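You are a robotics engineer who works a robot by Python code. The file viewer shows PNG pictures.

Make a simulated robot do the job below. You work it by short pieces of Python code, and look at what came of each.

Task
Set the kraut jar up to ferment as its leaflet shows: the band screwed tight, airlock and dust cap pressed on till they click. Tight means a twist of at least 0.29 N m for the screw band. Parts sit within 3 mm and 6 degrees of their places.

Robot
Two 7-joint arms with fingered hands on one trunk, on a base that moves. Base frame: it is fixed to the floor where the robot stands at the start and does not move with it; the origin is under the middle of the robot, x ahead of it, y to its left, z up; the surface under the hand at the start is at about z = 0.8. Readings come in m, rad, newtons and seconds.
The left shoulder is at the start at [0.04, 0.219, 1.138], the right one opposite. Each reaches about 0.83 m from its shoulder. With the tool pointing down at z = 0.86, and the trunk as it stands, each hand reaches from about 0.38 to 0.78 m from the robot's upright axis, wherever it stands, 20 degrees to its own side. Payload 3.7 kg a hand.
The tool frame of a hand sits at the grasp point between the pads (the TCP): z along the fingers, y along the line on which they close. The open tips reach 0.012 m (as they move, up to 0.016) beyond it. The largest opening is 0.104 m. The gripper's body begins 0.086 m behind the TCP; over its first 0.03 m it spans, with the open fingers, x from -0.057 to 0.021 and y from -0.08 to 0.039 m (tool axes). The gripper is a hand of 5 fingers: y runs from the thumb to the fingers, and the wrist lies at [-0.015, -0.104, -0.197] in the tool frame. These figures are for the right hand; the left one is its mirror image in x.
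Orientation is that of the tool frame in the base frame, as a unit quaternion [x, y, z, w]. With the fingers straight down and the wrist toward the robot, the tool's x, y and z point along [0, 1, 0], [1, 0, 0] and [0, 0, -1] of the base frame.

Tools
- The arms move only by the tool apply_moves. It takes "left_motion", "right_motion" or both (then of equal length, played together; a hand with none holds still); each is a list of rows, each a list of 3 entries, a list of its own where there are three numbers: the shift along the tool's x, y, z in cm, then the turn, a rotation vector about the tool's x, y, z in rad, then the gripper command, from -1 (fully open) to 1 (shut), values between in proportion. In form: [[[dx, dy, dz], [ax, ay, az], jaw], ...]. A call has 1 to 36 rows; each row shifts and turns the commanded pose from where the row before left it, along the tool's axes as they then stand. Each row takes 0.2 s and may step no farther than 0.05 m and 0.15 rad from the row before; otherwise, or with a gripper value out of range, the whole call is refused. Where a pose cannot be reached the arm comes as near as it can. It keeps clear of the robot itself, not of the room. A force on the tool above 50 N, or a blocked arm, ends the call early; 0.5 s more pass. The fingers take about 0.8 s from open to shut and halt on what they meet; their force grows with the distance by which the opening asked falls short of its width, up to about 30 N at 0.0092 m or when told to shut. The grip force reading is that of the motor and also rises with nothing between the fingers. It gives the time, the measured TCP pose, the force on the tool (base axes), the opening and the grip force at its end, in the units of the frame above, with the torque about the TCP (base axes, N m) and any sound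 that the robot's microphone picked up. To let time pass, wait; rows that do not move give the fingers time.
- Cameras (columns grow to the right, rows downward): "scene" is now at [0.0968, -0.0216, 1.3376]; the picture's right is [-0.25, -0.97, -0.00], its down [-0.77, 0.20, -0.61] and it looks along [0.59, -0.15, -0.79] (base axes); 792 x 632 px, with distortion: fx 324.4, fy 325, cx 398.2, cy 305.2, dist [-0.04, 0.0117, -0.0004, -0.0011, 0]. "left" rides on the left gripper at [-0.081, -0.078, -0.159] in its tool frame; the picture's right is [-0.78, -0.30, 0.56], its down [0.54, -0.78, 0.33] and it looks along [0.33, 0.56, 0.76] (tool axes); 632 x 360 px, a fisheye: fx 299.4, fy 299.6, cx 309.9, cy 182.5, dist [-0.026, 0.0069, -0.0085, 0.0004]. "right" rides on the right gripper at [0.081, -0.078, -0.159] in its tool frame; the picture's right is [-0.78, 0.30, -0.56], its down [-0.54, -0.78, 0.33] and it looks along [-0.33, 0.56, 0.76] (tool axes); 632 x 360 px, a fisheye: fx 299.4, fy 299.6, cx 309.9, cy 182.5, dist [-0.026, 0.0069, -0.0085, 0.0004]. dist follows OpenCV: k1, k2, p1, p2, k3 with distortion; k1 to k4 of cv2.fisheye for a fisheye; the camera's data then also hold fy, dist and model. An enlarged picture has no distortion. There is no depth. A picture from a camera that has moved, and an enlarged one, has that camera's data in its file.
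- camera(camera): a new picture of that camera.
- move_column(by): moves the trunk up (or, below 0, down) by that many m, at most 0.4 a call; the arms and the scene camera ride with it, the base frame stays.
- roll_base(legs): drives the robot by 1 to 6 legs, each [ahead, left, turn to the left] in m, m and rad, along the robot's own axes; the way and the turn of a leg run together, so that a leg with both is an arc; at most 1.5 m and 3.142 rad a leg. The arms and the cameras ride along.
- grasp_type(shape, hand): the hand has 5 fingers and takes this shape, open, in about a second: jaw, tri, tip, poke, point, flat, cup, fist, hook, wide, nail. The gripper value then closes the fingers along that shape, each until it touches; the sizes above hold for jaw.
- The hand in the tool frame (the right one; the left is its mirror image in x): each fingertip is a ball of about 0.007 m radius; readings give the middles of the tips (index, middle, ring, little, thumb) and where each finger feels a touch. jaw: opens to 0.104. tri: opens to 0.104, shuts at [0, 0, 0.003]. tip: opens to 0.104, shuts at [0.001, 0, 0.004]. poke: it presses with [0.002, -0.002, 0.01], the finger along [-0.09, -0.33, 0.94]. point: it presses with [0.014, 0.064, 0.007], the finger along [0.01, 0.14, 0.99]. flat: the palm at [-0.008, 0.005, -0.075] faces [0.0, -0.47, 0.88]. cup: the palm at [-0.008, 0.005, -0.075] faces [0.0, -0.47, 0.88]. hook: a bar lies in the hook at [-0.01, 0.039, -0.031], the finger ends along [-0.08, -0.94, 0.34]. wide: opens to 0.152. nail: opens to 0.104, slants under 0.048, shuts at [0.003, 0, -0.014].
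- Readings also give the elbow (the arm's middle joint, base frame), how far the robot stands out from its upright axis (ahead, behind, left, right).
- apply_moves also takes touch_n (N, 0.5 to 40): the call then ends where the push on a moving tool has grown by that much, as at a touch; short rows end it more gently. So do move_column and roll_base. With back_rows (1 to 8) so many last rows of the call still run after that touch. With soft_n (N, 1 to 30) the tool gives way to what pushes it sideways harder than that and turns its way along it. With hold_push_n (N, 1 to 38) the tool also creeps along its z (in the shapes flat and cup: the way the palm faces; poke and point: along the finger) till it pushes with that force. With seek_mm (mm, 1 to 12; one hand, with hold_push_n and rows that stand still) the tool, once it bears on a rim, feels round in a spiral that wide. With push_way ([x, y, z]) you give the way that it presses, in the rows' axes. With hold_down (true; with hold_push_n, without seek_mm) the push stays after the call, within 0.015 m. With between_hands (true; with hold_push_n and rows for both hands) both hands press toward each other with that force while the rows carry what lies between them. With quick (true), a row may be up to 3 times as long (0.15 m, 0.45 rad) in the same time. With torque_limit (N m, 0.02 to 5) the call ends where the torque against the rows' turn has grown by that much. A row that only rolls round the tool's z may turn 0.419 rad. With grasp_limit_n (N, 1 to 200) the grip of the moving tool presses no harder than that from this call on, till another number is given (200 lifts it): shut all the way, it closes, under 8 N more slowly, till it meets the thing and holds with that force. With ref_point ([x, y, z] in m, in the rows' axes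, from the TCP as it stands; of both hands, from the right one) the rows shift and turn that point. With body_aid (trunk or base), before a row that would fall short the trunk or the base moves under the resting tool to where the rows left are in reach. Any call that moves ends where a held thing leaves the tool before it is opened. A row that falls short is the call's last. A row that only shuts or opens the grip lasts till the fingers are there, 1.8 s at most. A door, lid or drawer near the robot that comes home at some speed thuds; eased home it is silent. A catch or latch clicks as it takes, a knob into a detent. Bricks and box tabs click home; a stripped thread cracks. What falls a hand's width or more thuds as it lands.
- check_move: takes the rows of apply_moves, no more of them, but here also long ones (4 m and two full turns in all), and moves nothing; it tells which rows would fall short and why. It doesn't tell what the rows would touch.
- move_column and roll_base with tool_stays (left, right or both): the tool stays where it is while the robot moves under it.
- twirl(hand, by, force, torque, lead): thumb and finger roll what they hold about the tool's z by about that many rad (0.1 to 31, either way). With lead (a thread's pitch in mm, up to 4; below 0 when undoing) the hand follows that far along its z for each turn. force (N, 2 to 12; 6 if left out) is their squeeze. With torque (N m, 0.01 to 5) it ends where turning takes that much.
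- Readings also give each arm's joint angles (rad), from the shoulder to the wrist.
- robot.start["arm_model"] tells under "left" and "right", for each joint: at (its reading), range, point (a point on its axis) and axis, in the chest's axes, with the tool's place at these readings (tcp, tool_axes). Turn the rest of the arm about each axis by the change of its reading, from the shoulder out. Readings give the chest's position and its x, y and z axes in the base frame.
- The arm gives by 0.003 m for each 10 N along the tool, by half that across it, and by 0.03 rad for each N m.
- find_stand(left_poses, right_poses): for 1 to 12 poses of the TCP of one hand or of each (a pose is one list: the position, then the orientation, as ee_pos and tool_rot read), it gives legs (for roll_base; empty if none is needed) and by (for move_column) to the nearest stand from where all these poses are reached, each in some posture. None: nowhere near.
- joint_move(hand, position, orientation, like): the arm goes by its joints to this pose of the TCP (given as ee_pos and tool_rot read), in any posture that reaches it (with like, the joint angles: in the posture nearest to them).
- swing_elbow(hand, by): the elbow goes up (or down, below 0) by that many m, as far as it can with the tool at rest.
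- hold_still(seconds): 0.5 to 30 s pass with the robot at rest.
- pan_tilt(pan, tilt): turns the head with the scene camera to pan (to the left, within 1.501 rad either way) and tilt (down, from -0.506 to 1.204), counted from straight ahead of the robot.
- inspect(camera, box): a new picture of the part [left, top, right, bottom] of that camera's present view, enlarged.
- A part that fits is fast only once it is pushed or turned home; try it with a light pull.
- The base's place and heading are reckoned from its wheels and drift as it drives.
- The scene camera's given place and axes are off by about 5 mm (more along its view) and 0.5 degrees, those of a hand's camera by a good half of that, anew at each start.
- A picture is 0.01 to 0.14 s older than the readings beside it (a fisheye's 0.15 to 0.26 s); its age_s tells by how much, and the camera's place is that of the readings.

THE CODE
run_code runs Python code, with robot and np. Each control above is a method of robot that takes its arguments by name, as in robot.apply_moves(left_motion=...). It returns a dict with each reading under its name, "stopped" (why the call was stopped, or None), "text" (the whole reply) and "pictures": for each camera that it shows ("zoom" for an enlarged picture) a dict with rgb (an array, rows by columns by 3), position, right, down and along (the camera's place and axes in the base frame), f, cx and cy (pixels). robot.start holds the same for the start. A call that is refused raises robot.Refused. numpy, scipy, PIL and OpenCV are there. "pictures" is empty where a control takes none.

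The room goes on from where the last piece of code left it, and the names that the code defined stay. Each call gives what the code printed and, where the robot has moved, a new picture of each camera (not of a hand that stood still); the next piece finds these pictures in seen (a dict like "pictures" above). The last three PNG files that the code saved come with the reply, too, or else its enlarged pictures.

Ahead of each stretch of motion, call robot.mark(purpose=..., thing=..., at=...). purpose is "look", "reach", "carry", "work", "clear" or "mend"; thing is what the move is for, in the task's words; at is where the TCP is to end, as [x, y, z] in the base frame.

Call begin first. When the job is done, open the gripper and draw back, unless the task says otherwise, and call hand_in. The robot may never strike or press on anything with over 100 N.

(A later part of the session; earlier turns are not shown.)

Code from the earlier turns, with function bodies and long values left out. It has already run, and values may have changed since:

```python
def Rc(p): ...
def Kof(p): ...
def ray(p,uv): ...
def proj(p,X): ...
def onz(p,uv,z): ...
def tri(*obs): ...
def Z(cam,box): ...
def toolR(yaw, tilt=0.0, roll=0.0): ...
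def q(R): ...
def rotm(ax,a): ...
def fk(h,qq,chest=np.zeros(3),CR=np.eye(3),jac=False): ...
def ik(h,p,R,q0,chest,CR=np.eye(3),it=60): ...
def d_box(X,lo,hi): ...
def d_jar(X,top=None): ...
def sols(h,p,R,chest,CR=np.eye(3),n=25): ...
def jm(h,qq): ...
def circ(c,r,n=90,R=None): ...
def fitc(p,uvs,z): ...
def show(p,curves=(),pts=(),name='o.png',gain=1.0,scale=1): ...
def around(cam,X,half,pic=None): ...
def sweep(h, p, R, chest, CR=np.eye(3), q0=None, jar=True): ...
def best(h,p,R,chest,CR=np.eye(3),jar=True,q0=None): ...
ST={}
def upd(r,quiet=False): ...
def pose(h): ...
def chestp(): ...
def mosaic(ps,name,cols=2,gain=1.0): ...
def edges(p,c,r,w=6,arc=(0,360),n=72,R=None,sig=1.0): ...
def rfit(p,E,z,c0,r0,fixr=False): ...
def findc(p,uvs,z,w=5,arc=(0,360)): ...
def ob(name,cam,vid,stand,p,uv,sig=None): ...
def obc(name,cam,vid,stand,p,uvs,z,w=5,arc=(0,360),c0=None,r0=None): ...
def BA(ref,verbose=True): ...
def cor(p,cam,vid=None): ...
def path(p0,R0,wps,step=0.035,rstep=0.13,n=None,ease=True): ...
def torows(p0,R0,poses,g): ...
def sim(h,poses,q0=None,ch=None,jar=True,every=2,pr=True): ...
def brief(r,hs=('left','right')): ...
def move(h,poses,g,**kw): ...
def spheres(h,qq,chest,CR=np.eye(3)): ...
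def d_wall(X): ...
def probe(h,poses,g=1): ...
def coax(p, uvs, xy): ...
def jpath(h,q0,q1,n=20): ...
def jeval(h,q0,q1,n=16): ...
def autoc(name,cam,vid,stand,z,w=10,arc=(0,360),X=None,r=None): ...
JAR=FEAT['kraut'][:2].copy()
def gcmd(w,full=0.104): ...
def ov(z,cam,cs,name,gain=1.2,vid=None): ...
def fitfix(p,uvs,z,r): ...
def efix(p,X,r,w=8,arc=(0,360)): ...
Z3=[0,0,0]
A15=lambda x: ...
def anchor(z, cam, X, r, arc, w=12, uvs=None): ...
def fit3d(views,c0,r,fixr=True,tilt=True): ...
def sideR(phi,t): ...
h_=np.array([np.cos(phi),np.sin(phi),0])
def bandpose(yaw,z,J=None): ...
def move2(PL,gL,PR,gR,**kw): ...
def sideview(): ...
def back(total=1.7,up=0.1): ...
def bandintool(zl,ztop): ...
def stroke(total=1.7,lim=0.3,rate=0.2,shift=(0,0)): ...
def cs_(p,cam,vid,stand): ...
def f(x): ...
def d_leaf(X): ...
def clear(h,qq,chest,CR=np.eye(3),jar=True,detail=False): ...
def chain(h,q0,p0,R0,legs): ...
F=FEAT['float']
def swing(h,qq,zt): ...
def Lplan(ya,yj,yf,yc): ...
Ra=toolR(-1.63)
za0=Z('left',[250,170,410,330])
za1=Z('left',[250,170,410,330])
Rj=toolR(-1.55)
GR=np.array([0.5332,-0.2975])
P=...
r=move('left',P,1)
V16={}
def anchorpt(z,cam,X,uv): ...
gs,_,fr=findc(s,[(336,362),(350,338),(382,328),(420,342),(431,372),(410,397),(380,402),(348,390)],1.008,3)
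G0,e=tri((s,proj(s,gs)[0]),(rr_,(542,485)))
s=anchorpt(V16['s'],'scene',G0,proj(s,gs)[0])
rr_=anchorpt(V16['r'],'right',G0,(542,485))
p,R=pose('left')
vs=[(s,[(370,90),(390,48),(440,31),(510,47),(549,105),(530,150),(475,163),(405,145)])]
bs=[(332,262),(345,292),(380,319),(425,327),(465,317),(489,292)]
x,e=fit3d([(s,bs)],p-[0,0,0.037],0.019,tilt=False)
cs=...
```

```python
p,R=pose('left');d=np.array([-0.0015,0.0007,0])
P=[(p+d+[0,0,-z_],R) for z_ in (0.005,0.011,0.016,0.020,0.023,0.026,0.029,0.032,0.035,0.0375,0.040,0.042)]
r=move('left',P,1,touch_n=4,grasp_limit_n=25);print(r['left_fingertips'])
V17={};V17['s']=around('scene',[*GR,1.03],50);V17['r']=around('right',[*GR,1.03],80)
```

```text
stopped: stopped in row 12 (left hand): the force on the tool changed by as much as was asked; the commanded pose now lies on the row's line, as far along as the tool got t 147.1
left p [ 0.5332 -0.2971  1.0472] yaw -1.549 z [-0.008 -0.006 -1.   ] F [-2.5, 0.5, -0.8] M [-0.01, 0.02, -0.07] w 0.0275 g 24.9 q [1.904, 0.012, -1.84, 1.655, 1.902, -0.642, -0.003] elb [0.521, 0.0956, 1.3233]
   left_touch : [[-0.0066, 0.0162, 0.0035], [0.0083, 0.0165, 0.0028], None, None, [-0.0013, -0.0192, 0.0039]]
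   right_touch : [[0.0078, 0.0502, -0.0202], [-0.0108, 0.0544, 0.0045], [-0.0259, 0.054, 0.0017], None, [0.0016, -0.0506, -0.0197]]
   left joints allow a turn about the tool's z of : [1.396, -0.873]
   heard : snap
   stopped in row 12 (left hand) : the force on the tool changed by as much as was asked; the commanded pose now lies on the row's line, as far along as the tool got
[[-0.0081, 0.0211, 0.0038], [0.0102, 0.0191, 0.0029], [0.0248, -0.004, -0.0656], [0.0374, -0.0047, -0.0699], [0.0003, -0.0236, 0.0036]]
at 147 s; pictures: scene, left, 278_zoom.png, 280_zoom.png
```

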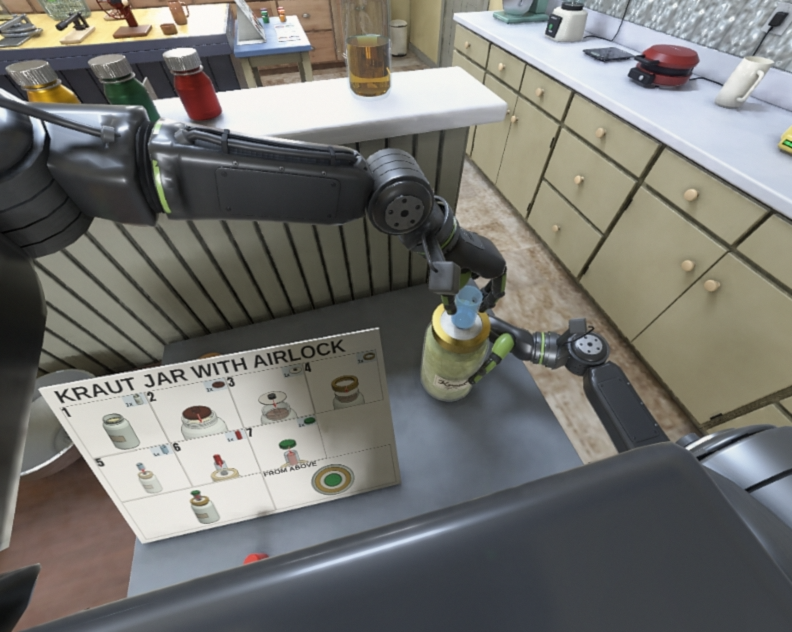

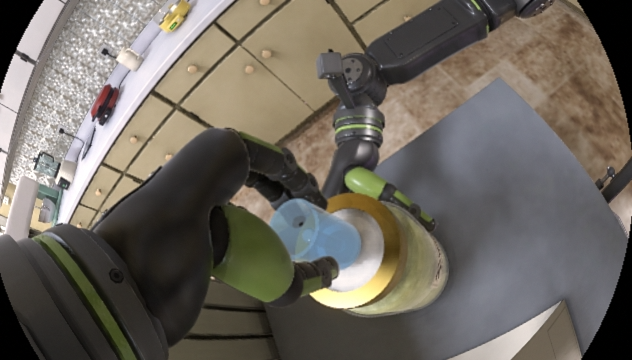

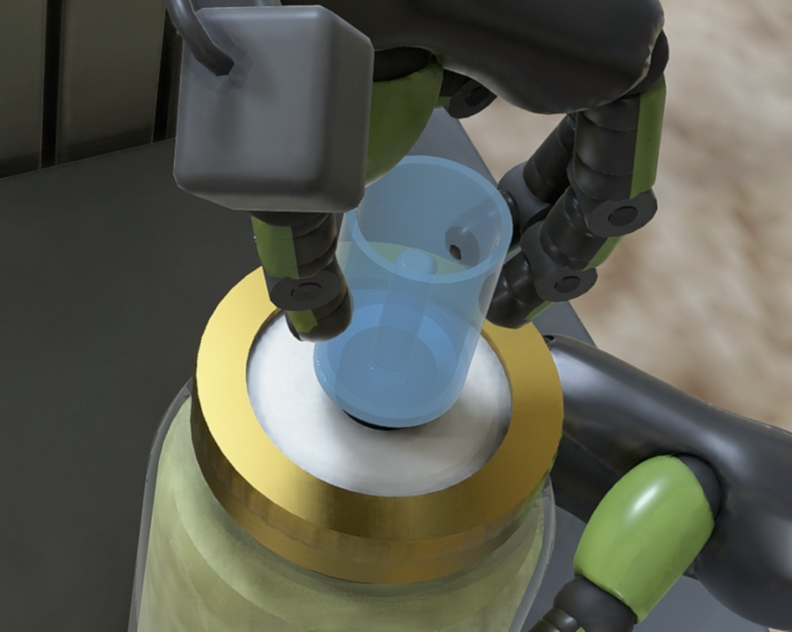

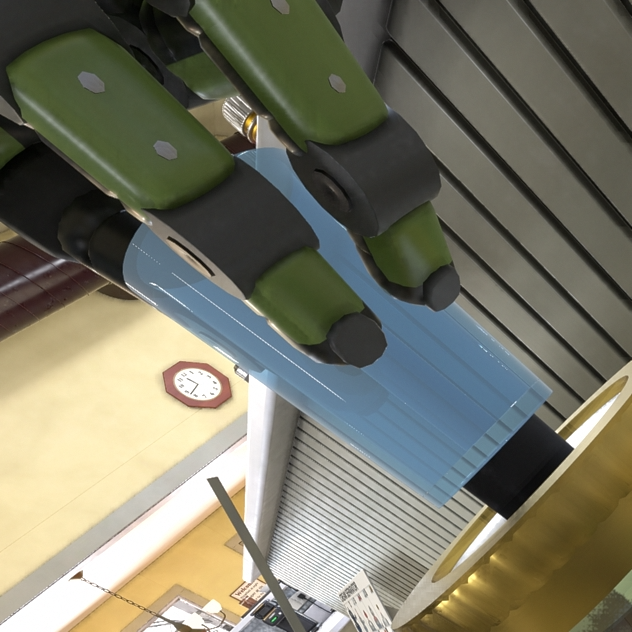

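```python
robot.mark(purpose='work',thing='airlock',at=[0.533,-0.297,1.047])
r=upd(robot.apply_moves(left_motion=[[[0,0,-0.05],Z3,1]]*6,touch_n=2.5),True);brief(r,['left'])
zr=around('right',[*GR,1.03],80);mosaic([V17['r'],zr],'m1.png')
```

```text
stopped: stopped in row 3 (left hand): the force on the tool changed by as much as was asked; the commanded pose now lies on the row's line, as far along as the tool got t 148.3
left p [ 0.533  -0.2971  1.0472] yaw -1.549 z [-0.008 -0.006 -1.   ] F [-2.3, -0.8, -0.5] M [0.03, -0.01, -0.11] w 0.0275 g 24.8 q [1.904, 0.014, -1.838, 1.656, 1.901, -0.642, -0.002] elb [0.521, 0.0956, 1.3233]
   left_touch : [[-0.0062, 0.017, 0.0036], [0.0087, 0.0173, 0.0027], None, None, [-0.0007, -0.0185, 0.0038]]
   right_touch : [[0.0083, 0.0499, -0.0194], [-0.0109, 0.0557, 0.0044], [-0.0268, 0.0541, 0.0024], None, [0.002, -0.05, -0.0197]]
   left joints allow a turn about the tool's z of : [1.396, -0.873]
   stopped in row 3 (left hand) : the force on the tool changed by as much as was asked; the commanded pose now lies on the row's line, as far along as the tool got
at 148 s; pictures: scene, m1.png
```

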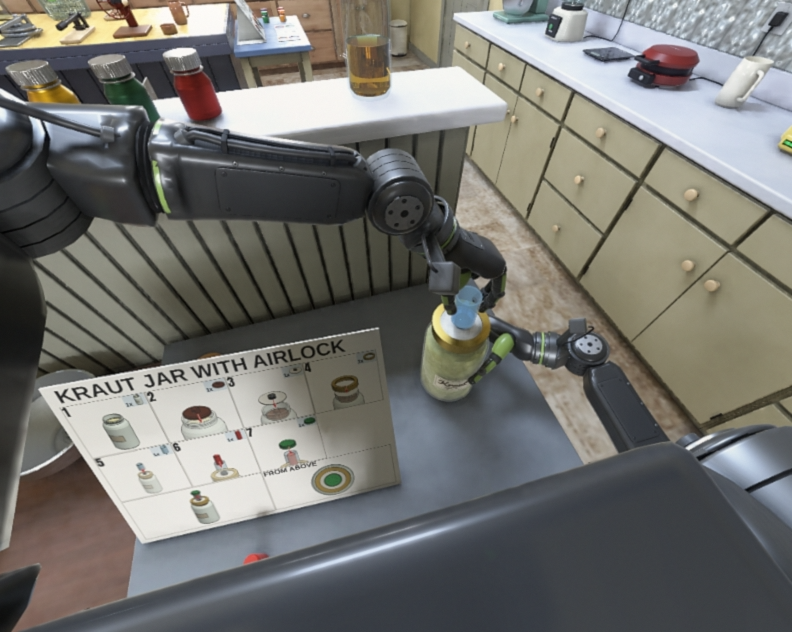

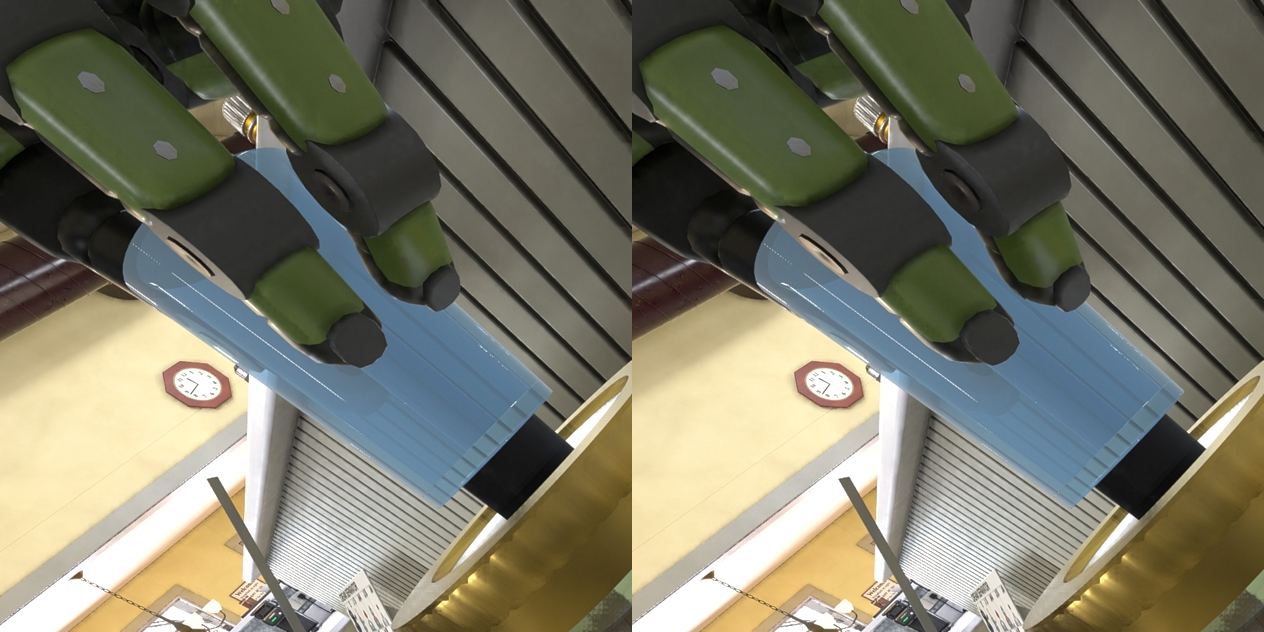

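```python
robot.mark(purpose='clear',thing='airlock',at=[0.533,-0.297,1.11])
pl,Rl_=pose('left');pr,Rr=pose('right')
PL=[(pl,Rl_)]*3+path(pl,Rl_,[(pl+[0,0,0.065],Rl_)],n=6)
PR=[(pr,Rr)]*3+path(pr,Rr,[(pr-0.07*h_+[0,0,0.012],Rr),(pr-0.15*h_+[0,0,0.06],Rr)],n=6)
print(robot.check_move(right_motion=torows(pr,Rr,PR,-1))['text'].split('\n')[0])
r=move2(PL,gcmd(0.062),PR,-1)
zs=around('scene',[*GR,1.03],50)
c,CR=chestp();chB=(c-[0.1,0,0],CR);p,R=pose('left');p=p-[0.1,0,0];Rf=toolR(-1.9)
P=path(p,R,[([0.40,-0.17,1.07],toolR(-1.7)),([0.35,0.0,0.97],Rf),([F[0],F[1],0.885],Rf),([F[0],F[1],0.842],Rf)])
sim('left',P,ch=chB,jar=2)
```

```text
every row is in reach
stopped: None t 151.4
left p [ 0.5345 -0.2975  1.1113] yaw -1.547 z [-0.008 -0.002 -1.   ] F [-0.2, -0.7, 0.4] M [0.01, -0.01, 0.01] w 0.0632 g 0.2 q [1.981, 0.037, -1.721, 1.614, 2.012, -0.78, -0.045] elb [0.5123, 0.1014, 1.3448]
right p [ 0.558 -0.452  0.962] yaw 0.15 z [-0.144  0.959 -0.243] F [0.4, 0.0, 0.2] M [0.01, 0.03, 0.03] w 0.152 g 0.1 q [-0.14, 0.759, 0.367, 1.492, 2.121, -1.389, -0.061] elb [0.2068, -0.5527, 0.9917]
   left joints allow a turn about the tool's z of : [1.396, -1.047]
   right joints allow a turn about the tool's z of : [2.443, -1.222]
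0 True [ 0.432 -0.286  1.109] [ 1.97  0.06 -1.73  1.64  2.01 -0.78 -0.06] elb [0.41 0.11 1.34] {}
2 True [ 0.417 -0.231  1.093] [ 1.95  0.23 -1.74  1.84  1.99 -0.76 -0.12] elb [0.41 0.16 1.33] {}
4 True [ 0.4  -0.17  1.07] [ 1.91  0.42 -1.77  2.02  1.97 -0.75 -0.23] elb [0.4  0.22 1.32] {}
6 True [ 0.384 -0.111  1.042] [ 1.85  0.61 -1.81  2.16  1.95 -0.77 -0.37] elb [0.38 0.27 1.29] {}
8 True [ 0.369 -0.054  1.009] [ 1.78  0.81 -1.86  2.26  1.94 -0.8  -0.58] elb [0.35 0.32 1.26] {}
10 True [ 0.351 -0.002  0.971] [ 1.7   0.99 -1.92  2.31  1.92 -0.84 -0.8 ] elb [0.31 0.36 1.24] {}
12 True [0.321 0.053 0.93 ] [ 1.62  1.21 -2.02  2.36  1.84 -0.84 -0.99] elb [0.25 0.4  1.22] {}
14 True [0.303 0.081 0.88 ] [ 1.5   1.28 -2.11  2.32  1.76 -0.77 -1.14] elb [0.22 0.41 1.2 ] {}
16 True [0.303 0.081 0.842] [ 1.42  1.22 -2.15  2.24  1.72 -0.67 -1.19] elb [0.24 0.4  1.19] {}
at 151 s; pictures: scene, right, left, 289_zoom.png
```

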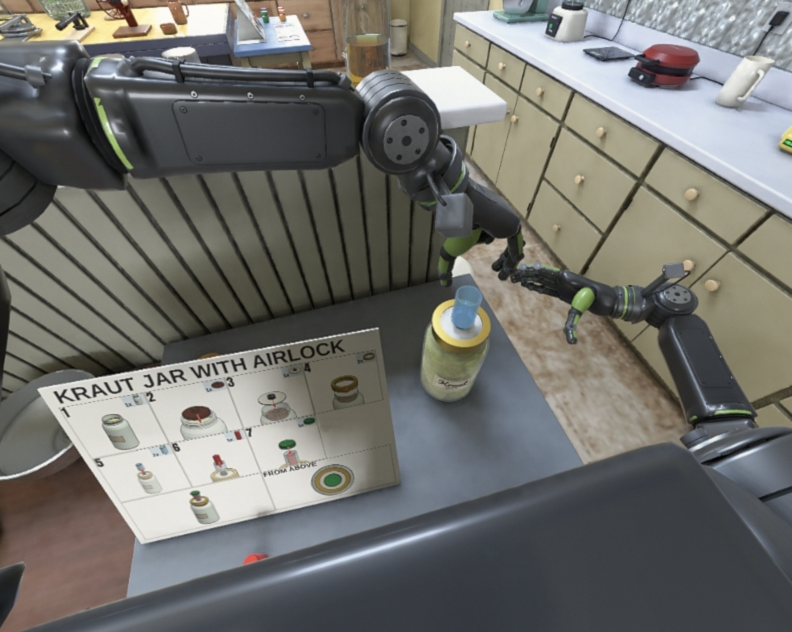

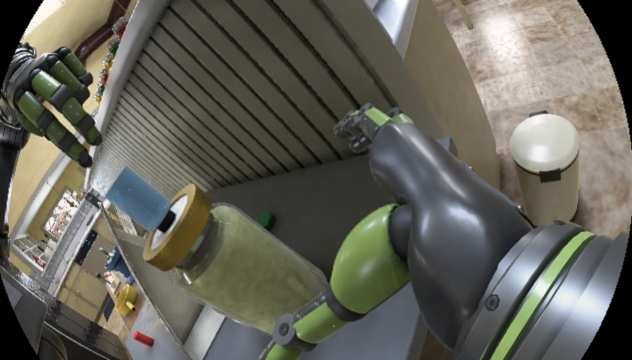

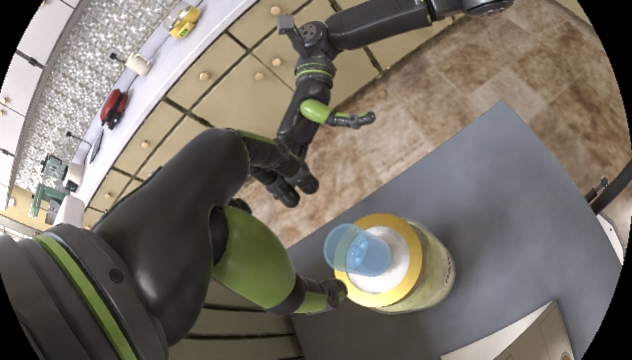

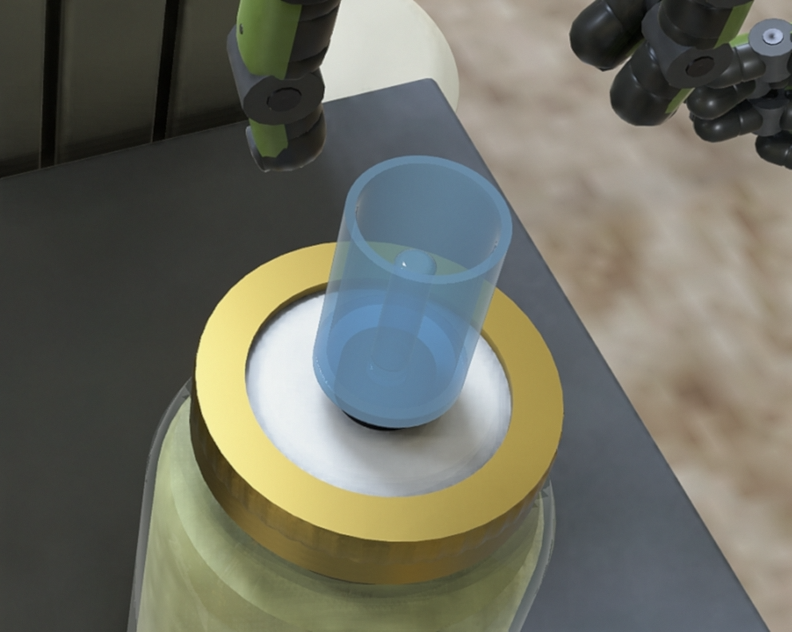

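```python
robot.mark(purpose='reach',thing='float',at=[F[0],F[1],0.845])
r=upd(robot.roll_base(legs=[[-0.10,0,0]]),True);brief(r);print(r['robot x, y, heading'],r['chest position'])
V18={};V18['f']=around('scene',F-[0,0,0.02],50);V18['s']=around('scene',[*GR,1.03],50)
s=cor(V18['f'],'scene');show(s,[circ(F,0.0095),circ([F[0],F[1],0.798],0.0118)],name='a.png')
s=cor(V18['s'],'scene');show(s,[circ([*GR,1.067],0.019),circ([*GR,0.9997],0.0342)],name='b.png')
```

```text
stopped: None t 153.1
left p [ 0.4319 -0.2964  1.112 ] yaw -1.549 z [-0.006 -0.004 -1.   ] F [0.2, -0.2, 0.3] M [0.02, 0.01, -0.01] w 0.0632 g 0.1 q [1.979, 0.037, -1.721, 1.613, 2.012, -0.78, -0.047] elb [0.4097, 0.1003, 1.341]
right p [ 0.4544 -0.4511  0.9616] yaw 0.147 z [-0.141  0.959 -0.244] F [0.0, 0.7, 0.5] M [0.01, 0.0, 0.01] w 0.152 g 0.1 q [-0.138, 0.759, 0.365, 1.492, 2.121, -1.389, -0.061] elb [0.1063, -0.5558, 0.9942]
[0.0799, -0.1094, -0.0] [0.0789, -0.1131, 1.2188]
at 153 s; pictures: scene, right, left, a.png, b.png
```

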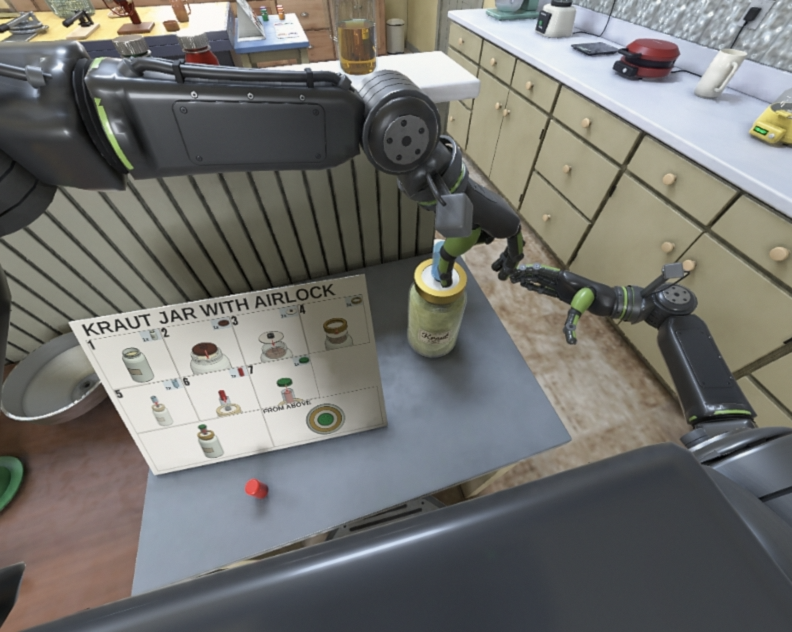

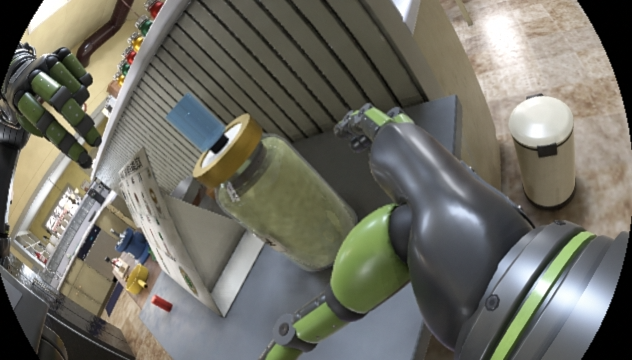

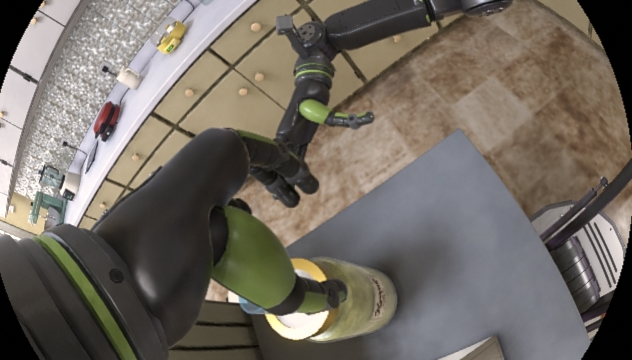

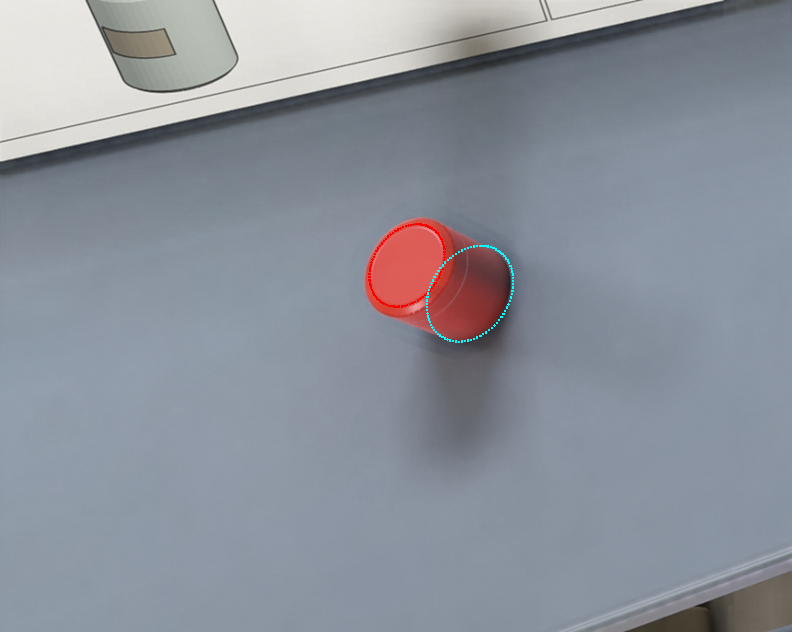

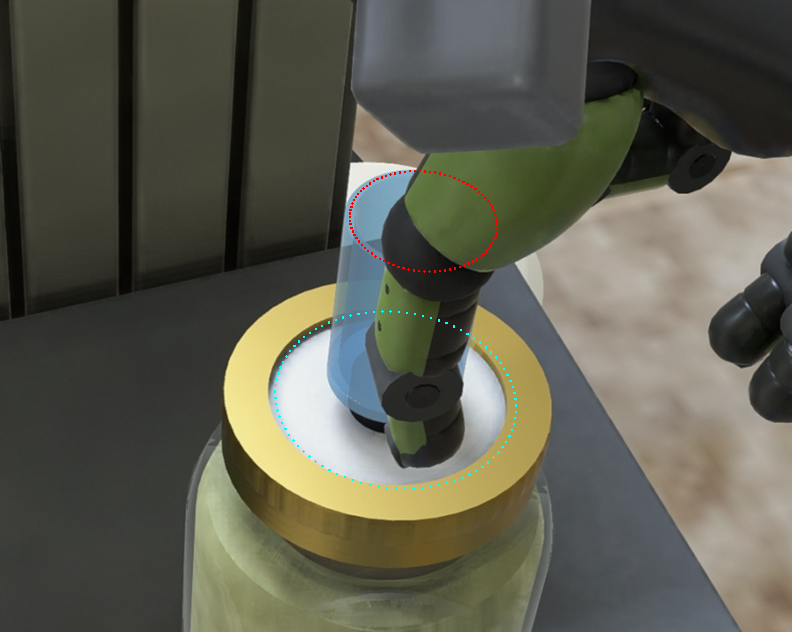

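```python
c,CR=chestp();p,R=pose('left')
P=path(p,R,[([0.40,-0.17,1.07],toolR(-1.7)),([0.35,0.0,0.97],Rf),([F[0]+0.003,F[1]-0.005,0.90],Rf),([F[0],F[1],0.878],Rf)])
print(robot.check_move(left_motion=torows(p,R,P+[(np.array([F[0],F[1],0.8445]),Rf)],0))['text'].split('\n')[0])
g=np.interp(np.arange(len(P)),[0,len(P)*0.5],[gcmd(0.062),gcmd(0.045)])
r=move('left',P,g);print(r['left_fingertips'])
V19={};V19['l']=Z('left',[290,175,420,305]);V19['s']=around('scene',F,50)
l=cor(V19['l'],'left');p,R=pose('left');tips=p+np.array(ST['left_fingertips'])@R.T
cs=[circ(F,0.0095),circ([F[0],F[1],0.798],0.0118)]
show(l,cs+[circ(t,0.007,R=Rc(l),n=30) for t in tips[[0,1,4]]],name='a.png',scale=1.3)
s=cor(V19['s'],'scene');show(s,cs+[circ(t,0.007,R=Rc(s),n=30) for t in tips[[0,1,4]]],name='b.png',scale=1.2)
```

```text
every row is in reach
stopped: None t 157.4
left p [0.3032 0.0804 0.8791] yaw -1.898 z [ 0. -0. -1.] F [0.8, 0.9, 0.2] M [0.05, -0.03, 0.0] w 0.0448 g 0.1 q [1.438, 1.286, -2.044, 2.316, 1.745, -0.78, -1.138] elb [0.2216, 0.411, 1.1995]
   left joints allow a turn about the tool's z of : [3.142, -0.698]
[[-0.0091, 0.0287, 0.0036], [0.0093, 0.0291, 0.0043], [0.0248, -0.007, -0.0566], [0.0369, -0.0079, -0.0621], [-0.0004, -0.0298, 0.0023]]
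at 157 s; pictures: scene, left, a.png, b.png
```

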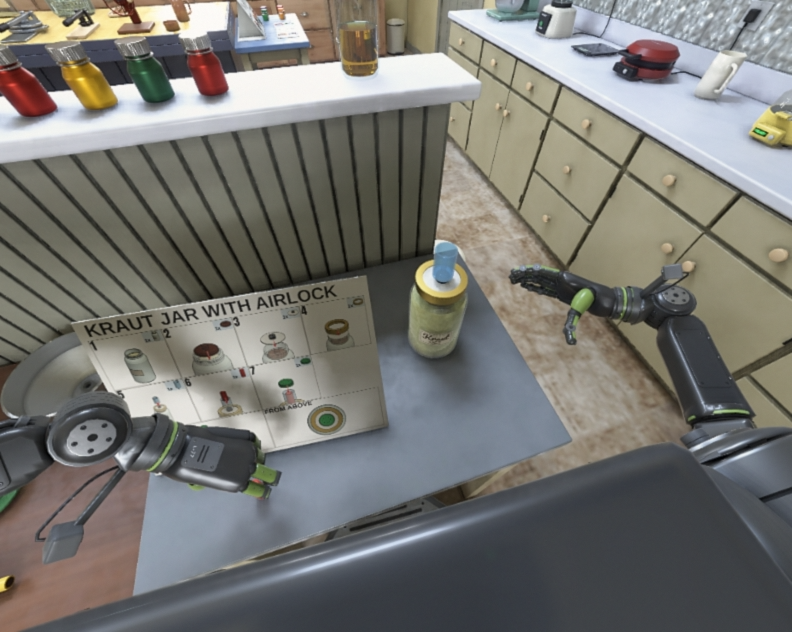

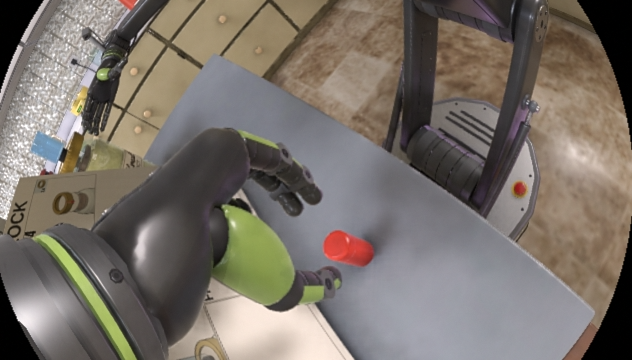

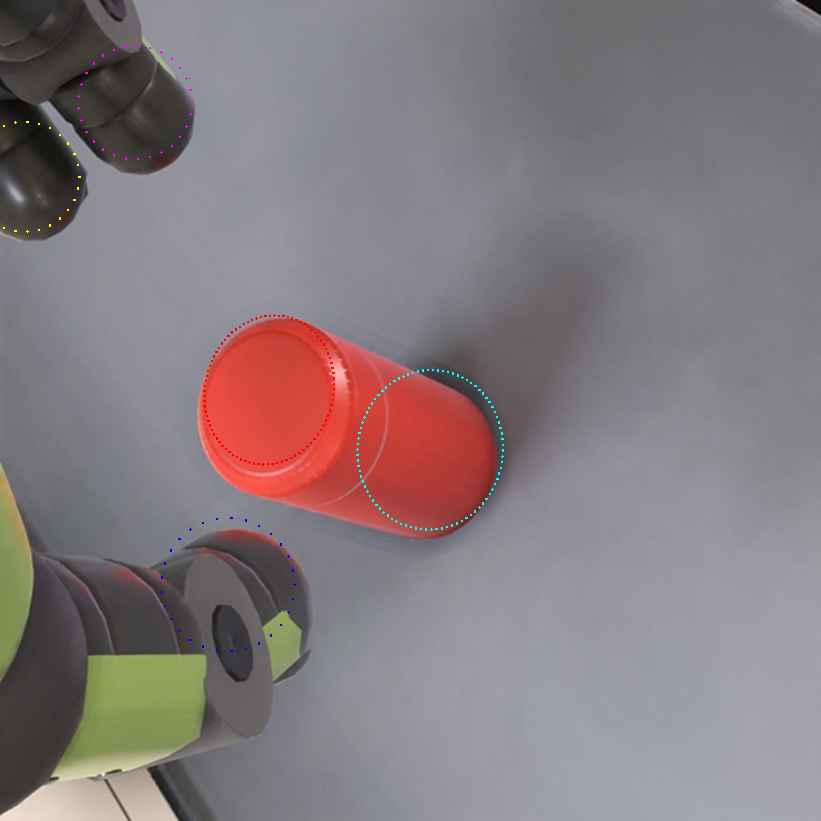

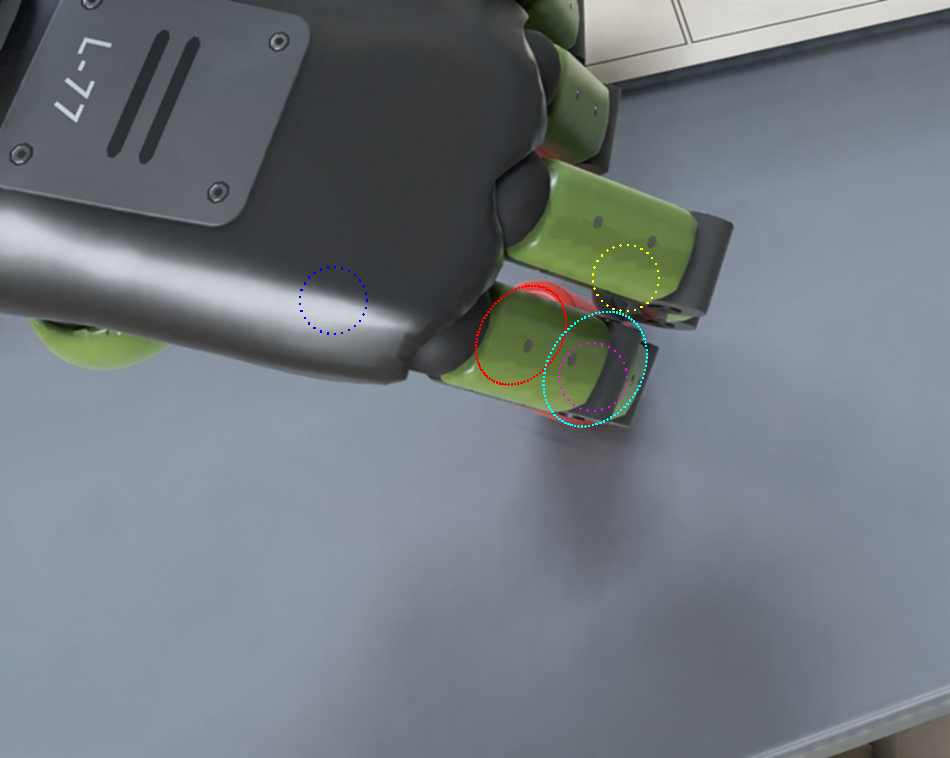

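```python
ft=onz(l,(np.array([268,402])+.5)/1.3-.5,F[2]);print(ft,F)
T=np.array([ft[0],ft[1],0.8445])
r=move('left',path(p,R,[(T+[0,0,0.016],Rf),(T,Rf)],step=0.011,ease=False),gcmd(0.04))
zl=Z('left',[260,175,390,305]);l=cor(zl,'left');p,R=pose('left');tips=p+np.array(ST['left_fingertips'])@R.T
cs=[circ(np.r_[p[:2],F[2]],0.0095),circ([p[0],p[1],0.798],0.0118)]
show(l,cs+[circ(t,0.007,R=Rc(l),n=30) for t in tips[[0,1,4]]],name='a.png',scale=1.3)
```

```text
[0.3045 0.082  0.8472] [0.3034 0.0807 0.8472]
stopped: None t 158.7
left p [0.3056 0.0821 0.843 ] yaw -1.898 z [ 0. -0. -1.] F [0.8, 0.6, 0.0] M [0.02, -0.01, -0.02] w 0.039 g 0.1 q [1.435, 1.227, -2.149, 2.246, 1.733, -0.684, -1.187] elb [0.2368, 0.402, 1.1899]
   left joints allow a turn about the tool's z of : [3.491, -0.524]
at 159 s; pictures: scene, left, a.png
```

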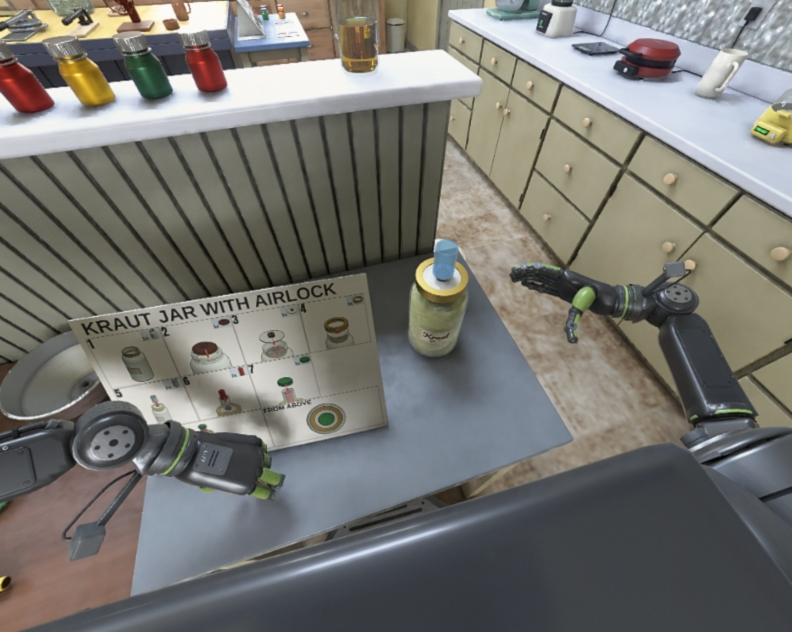

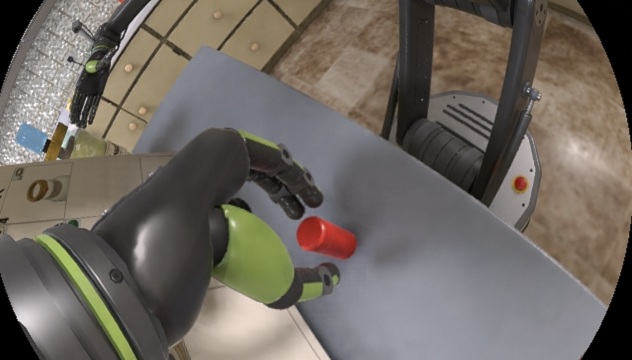

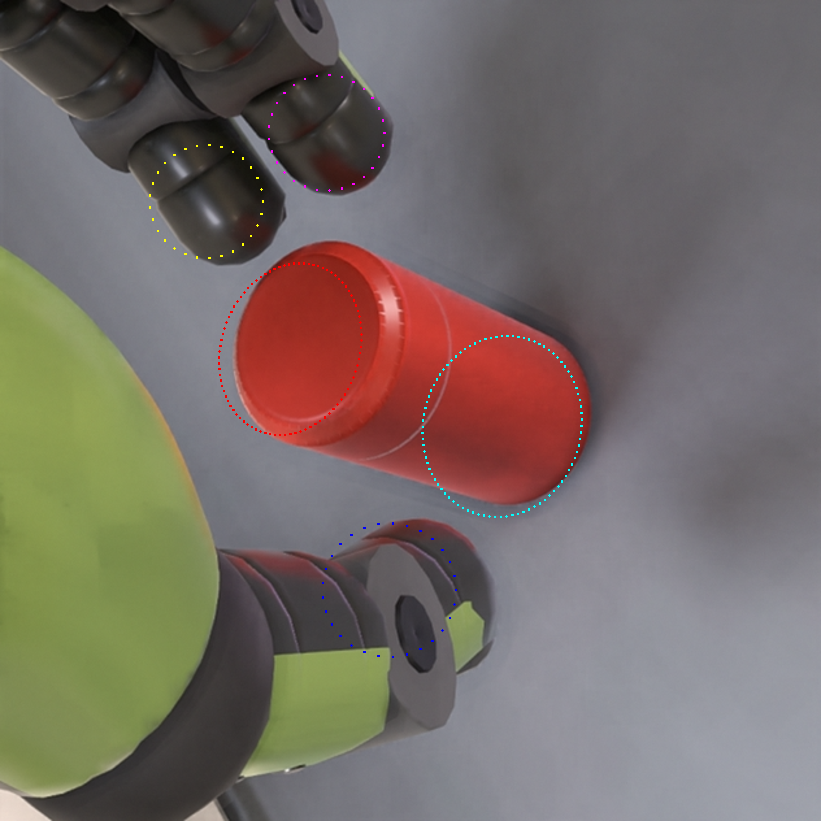

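```python
ft=onz(l,(np.array([308,337])+.5)/1.3-.5,F[2]-0.0007);dt=R.T@(ft-p);print(dt)
sh=np.clip(dt[:2]-[-0.0008,-0.0003],-0.003,0.003)
r=upd(robot.apply_moves(left_motion=[[[100*sh[0],100*sh[1],-0.03],Z3,gcmd(0.034)],[Z3,Z3,gcmd(0.034)],[Z3,Z3,1]],grasp_limit_n=5),True);brief(r,['left']);print(r['left_fingertips'])
zf0=Z('left',[260,175,390,305])
robot.mark(purpose='carry',thing='float',at=[0.533,-0.297,1.075])
if r['left_grip_force']>3 and r['left_gripper_width']>0.01:
    p,R=pose('left');r=move('left',[(p+[0,0,z_],R) for z_ in(0.004,0.012,0.024)],1)
zf1=Z('left',[260,175,390,305]);mosaic([zf0,zf1],'m1.png')
```

```text
[-0.0023  0.0002 -0.0035]
stopped: None t 160.4
left p [0.3041 0.0819 0.8436] yaw -1.898 z [ 0. -0. -1.] F [0.3, -0.2, 0.0] M [0.02, 0.01, -0.02] w 0.0162 g 3.1 q [1.435, 1.232, -2.149, 2.253, 1.728, -0.684, -1.182] elb [0.2361, 0.4028, 1.1899]
   left_mean force : [-0.1, -0.01, 0.07]
   left_touch : [[-0.0049, 0.0105, 0.0044], [0.0072, 0.0105, 0.0033], None, None, [0.0003, -0.0111, 0.0027]]
   right_mean force : [0.03, -0.03, -0.12]
   left joints allow a turn about the tool's z of : [3.491, -0.524]
[[-0.0093, 0.0145, 0.0036], [0.0093, 0.0144, 0.0036], [0.0251, -0.0068, -0.0584], [0.0365, -0.0078, -0.0625], [-0.0003, -0.0169, 0.0033]]
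stopped: None t 161.5
left p [0.3033 0.0817 0.867 ] yaw -1.898 z [ 0. -0. -1.] F [0.7, 0.1, -0.8] M [0.02, 0.02, -0.01] w 0.0146 g 4.4 q [1.484, 1.274, -2.115, 2.304, 1.751, -0.747, -1.155] elb [0.2258, 0.4057, 1.1975]
   left_touch : [[-0.0051, 0.0099, 0.0037], [0.0065, 0.0101, 0.0039], None, None, [0.0, -0.0108, 0.0027]]
   left joints allow a turn about the tool's z of : [3.142, -0.698]
at 161 s; pictures: scene, left, m1.png
```

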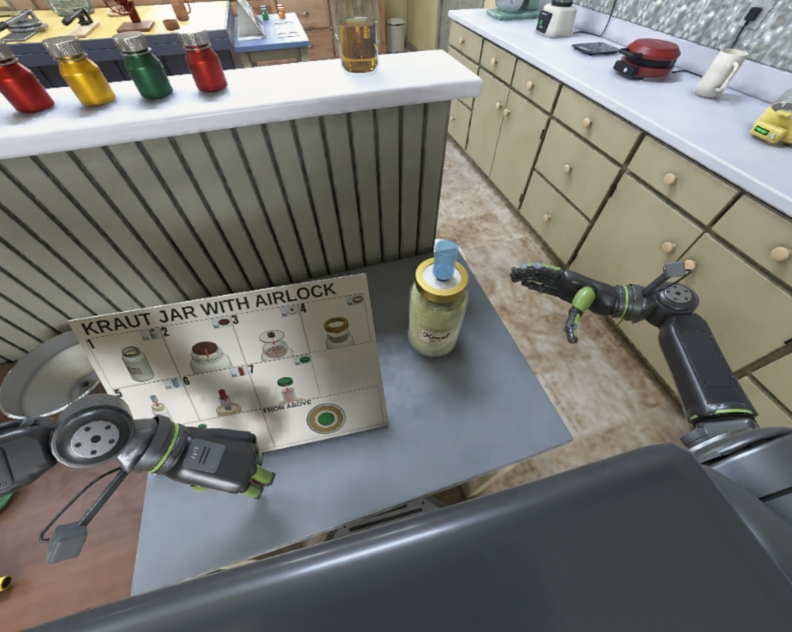

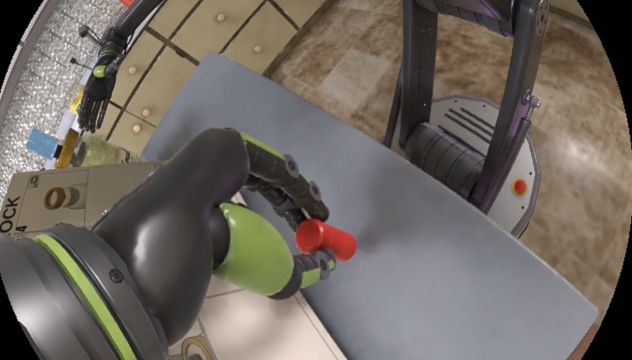

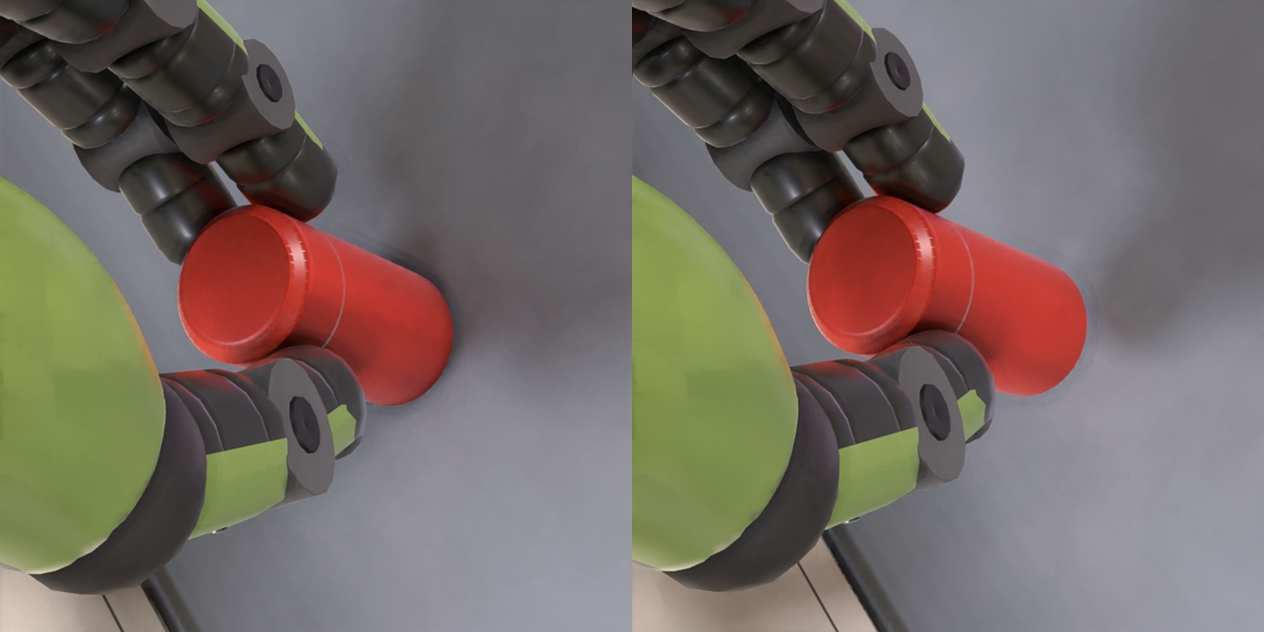

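```python
zs=around('scene',[*GR,1.04],50);s=cor(zs,'scene');at,fr=efix(s,[*GR,1.067],0.019,10);print(at,fr)
p,R=pose('left');Rj=toolR(-1.55)
P=path(p,R,[([0.345,0.0,0.98],Rf),([0.395,-0.17,1.09],toolR(-1.7)),([0.48,-0.275,1.138],Rj),([*at,1.124],Rj)],step=0.035)
sim('left',P,jar=2,every=3)
print('float to leaflet',min(d_leaf(np.array([pp-[0,0,0.045]]))[0] for pp,_ in P))
r=move('left',P,1)
V20={};V20['s']=around('scene',[*at,1.075],50);V20['l']=Z('left',[270,175,410,315]);V20['r']=around('right',[*at,1.075],48)
```

```text
[ 0.5338 -0.2965] 0.95
0 True [0.307 0.076 0.878] [ 1.51  1.26 -2.1   2.32  1.76 -0.76 -1.11] elb [0.23 0.41 1.2 ] {}
3 True [0.334 0.025 0.953] [ 1.67  1.09 -1.96  2.35  1.88 -0.84 -0.87] elb [0.28 0.38 1.22] {}
6 True [ 0.36  -0.048  1.019] [ 1.81  0.83 -1.84  2.29  1.97 -0.82 -0.56] elb [0.34 0.33 1.26] {}
9 True [ 0.382 -0.137  1.072] [ 1.92  0.53 -1.75  2.12  2.   -0.79 -0.28] elb [0.39 0.25 1.31] {}
12 True [ 0.425 -0.22   1.117] [ 1.98  0.26 -1.7   1.8   2.06 -0.83 -0.19] elb [0.41 0.17 1.34] {}
15 True [ 0.498 -0.284  1.136] [ 1.93  0.02 -1.67  1.35  2.12 -0.95 -0.3 ] elb [0.42 0.1  1.33] {}
17 True [ 0.534 -0.297  1.124] [ 1.87 -0.06 -1.66  1.15  2.14 -1.   -0.43] elb [0.42 0.07 1.31] {}
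float to leaflet 0.06495045968508398
stopped: None t 165.6
left p [ 0.5347 -0.2998  1.1245] yaw -1.551 z [-0.004  0.004 -1.   ] F [-0.5, -1.0, -0.3] M [0.0, -0.03, 0.02] w 0.0147 g 5.2 q [1.831, -0.047, -1.607, 1.155, 2.072, -1.028, -0.407] elb [0.4224, 0.0739, 1.3013]
   left_touch : [[-0.0054, 0.0091, 0.0045], [0.0068, 0.0103, 0.0037], None, None, [0.0, -0.011, 0.003]]
   left joints allow a turn about the tool's z of : [0.698, -1.222]
at 166 s; pictures: scene, left, 315_zoom.png, 316_zoom.png, 318_zoom.png
```

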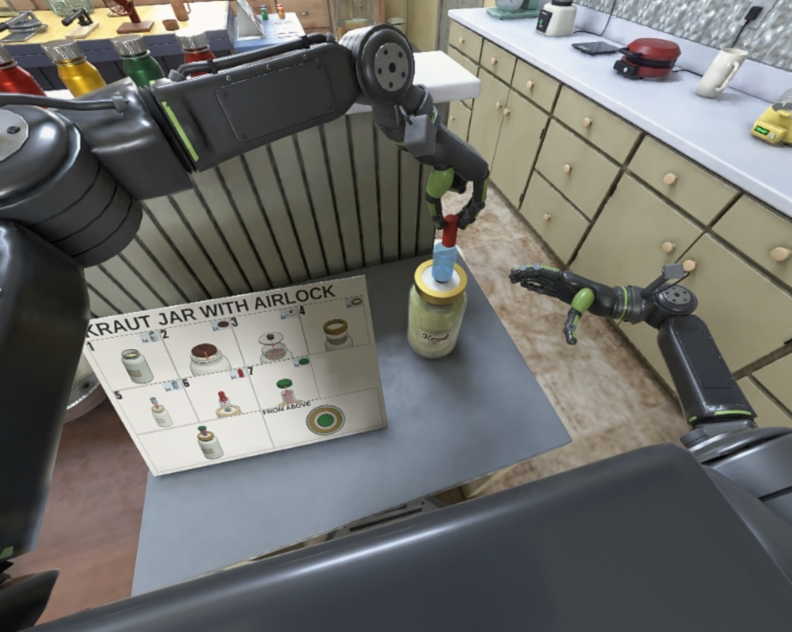

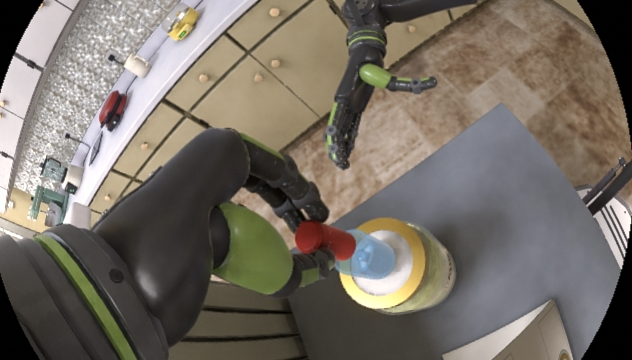

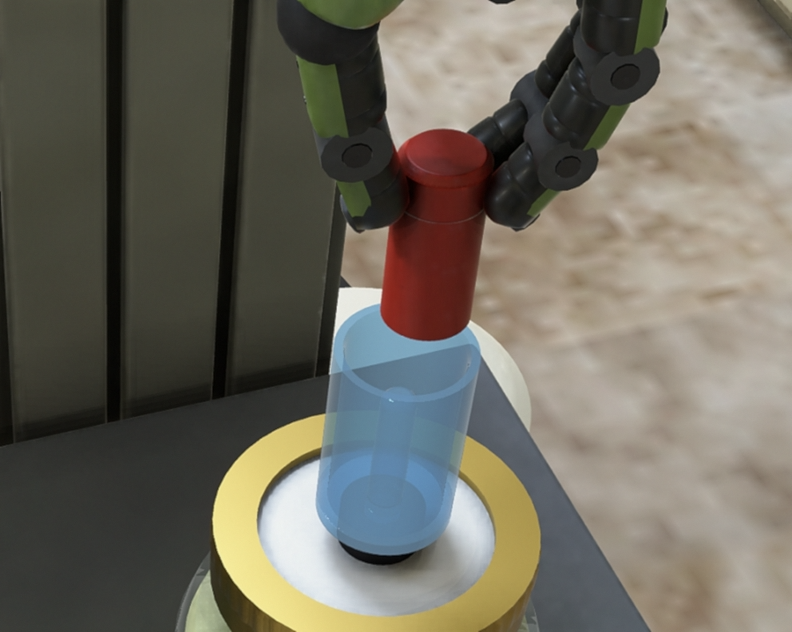

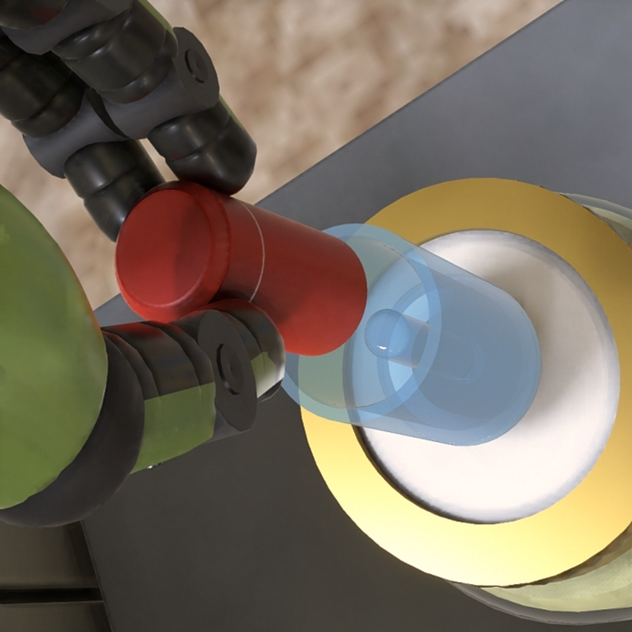

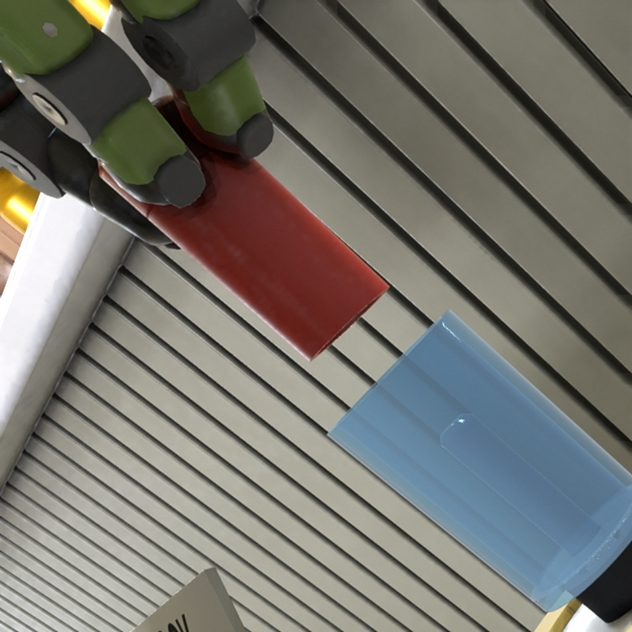

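```python
print({k:(v['rgb'].shape, v['f']) for k,v in V20.items()})
from PIL import Image
for k in V20: Image.fromarray(V20[k]['rgb']).save(f'/tmp/v20{k}.png')
```

```text
{'s': ((632, 792, 3), 2034.6), 'l': ((632, 632, 3), 1204.1), 'r': ((632, 632, 3), 1308.6)}
at 166 s; pictures: v20s.png, v20l.png, v20r.png
```

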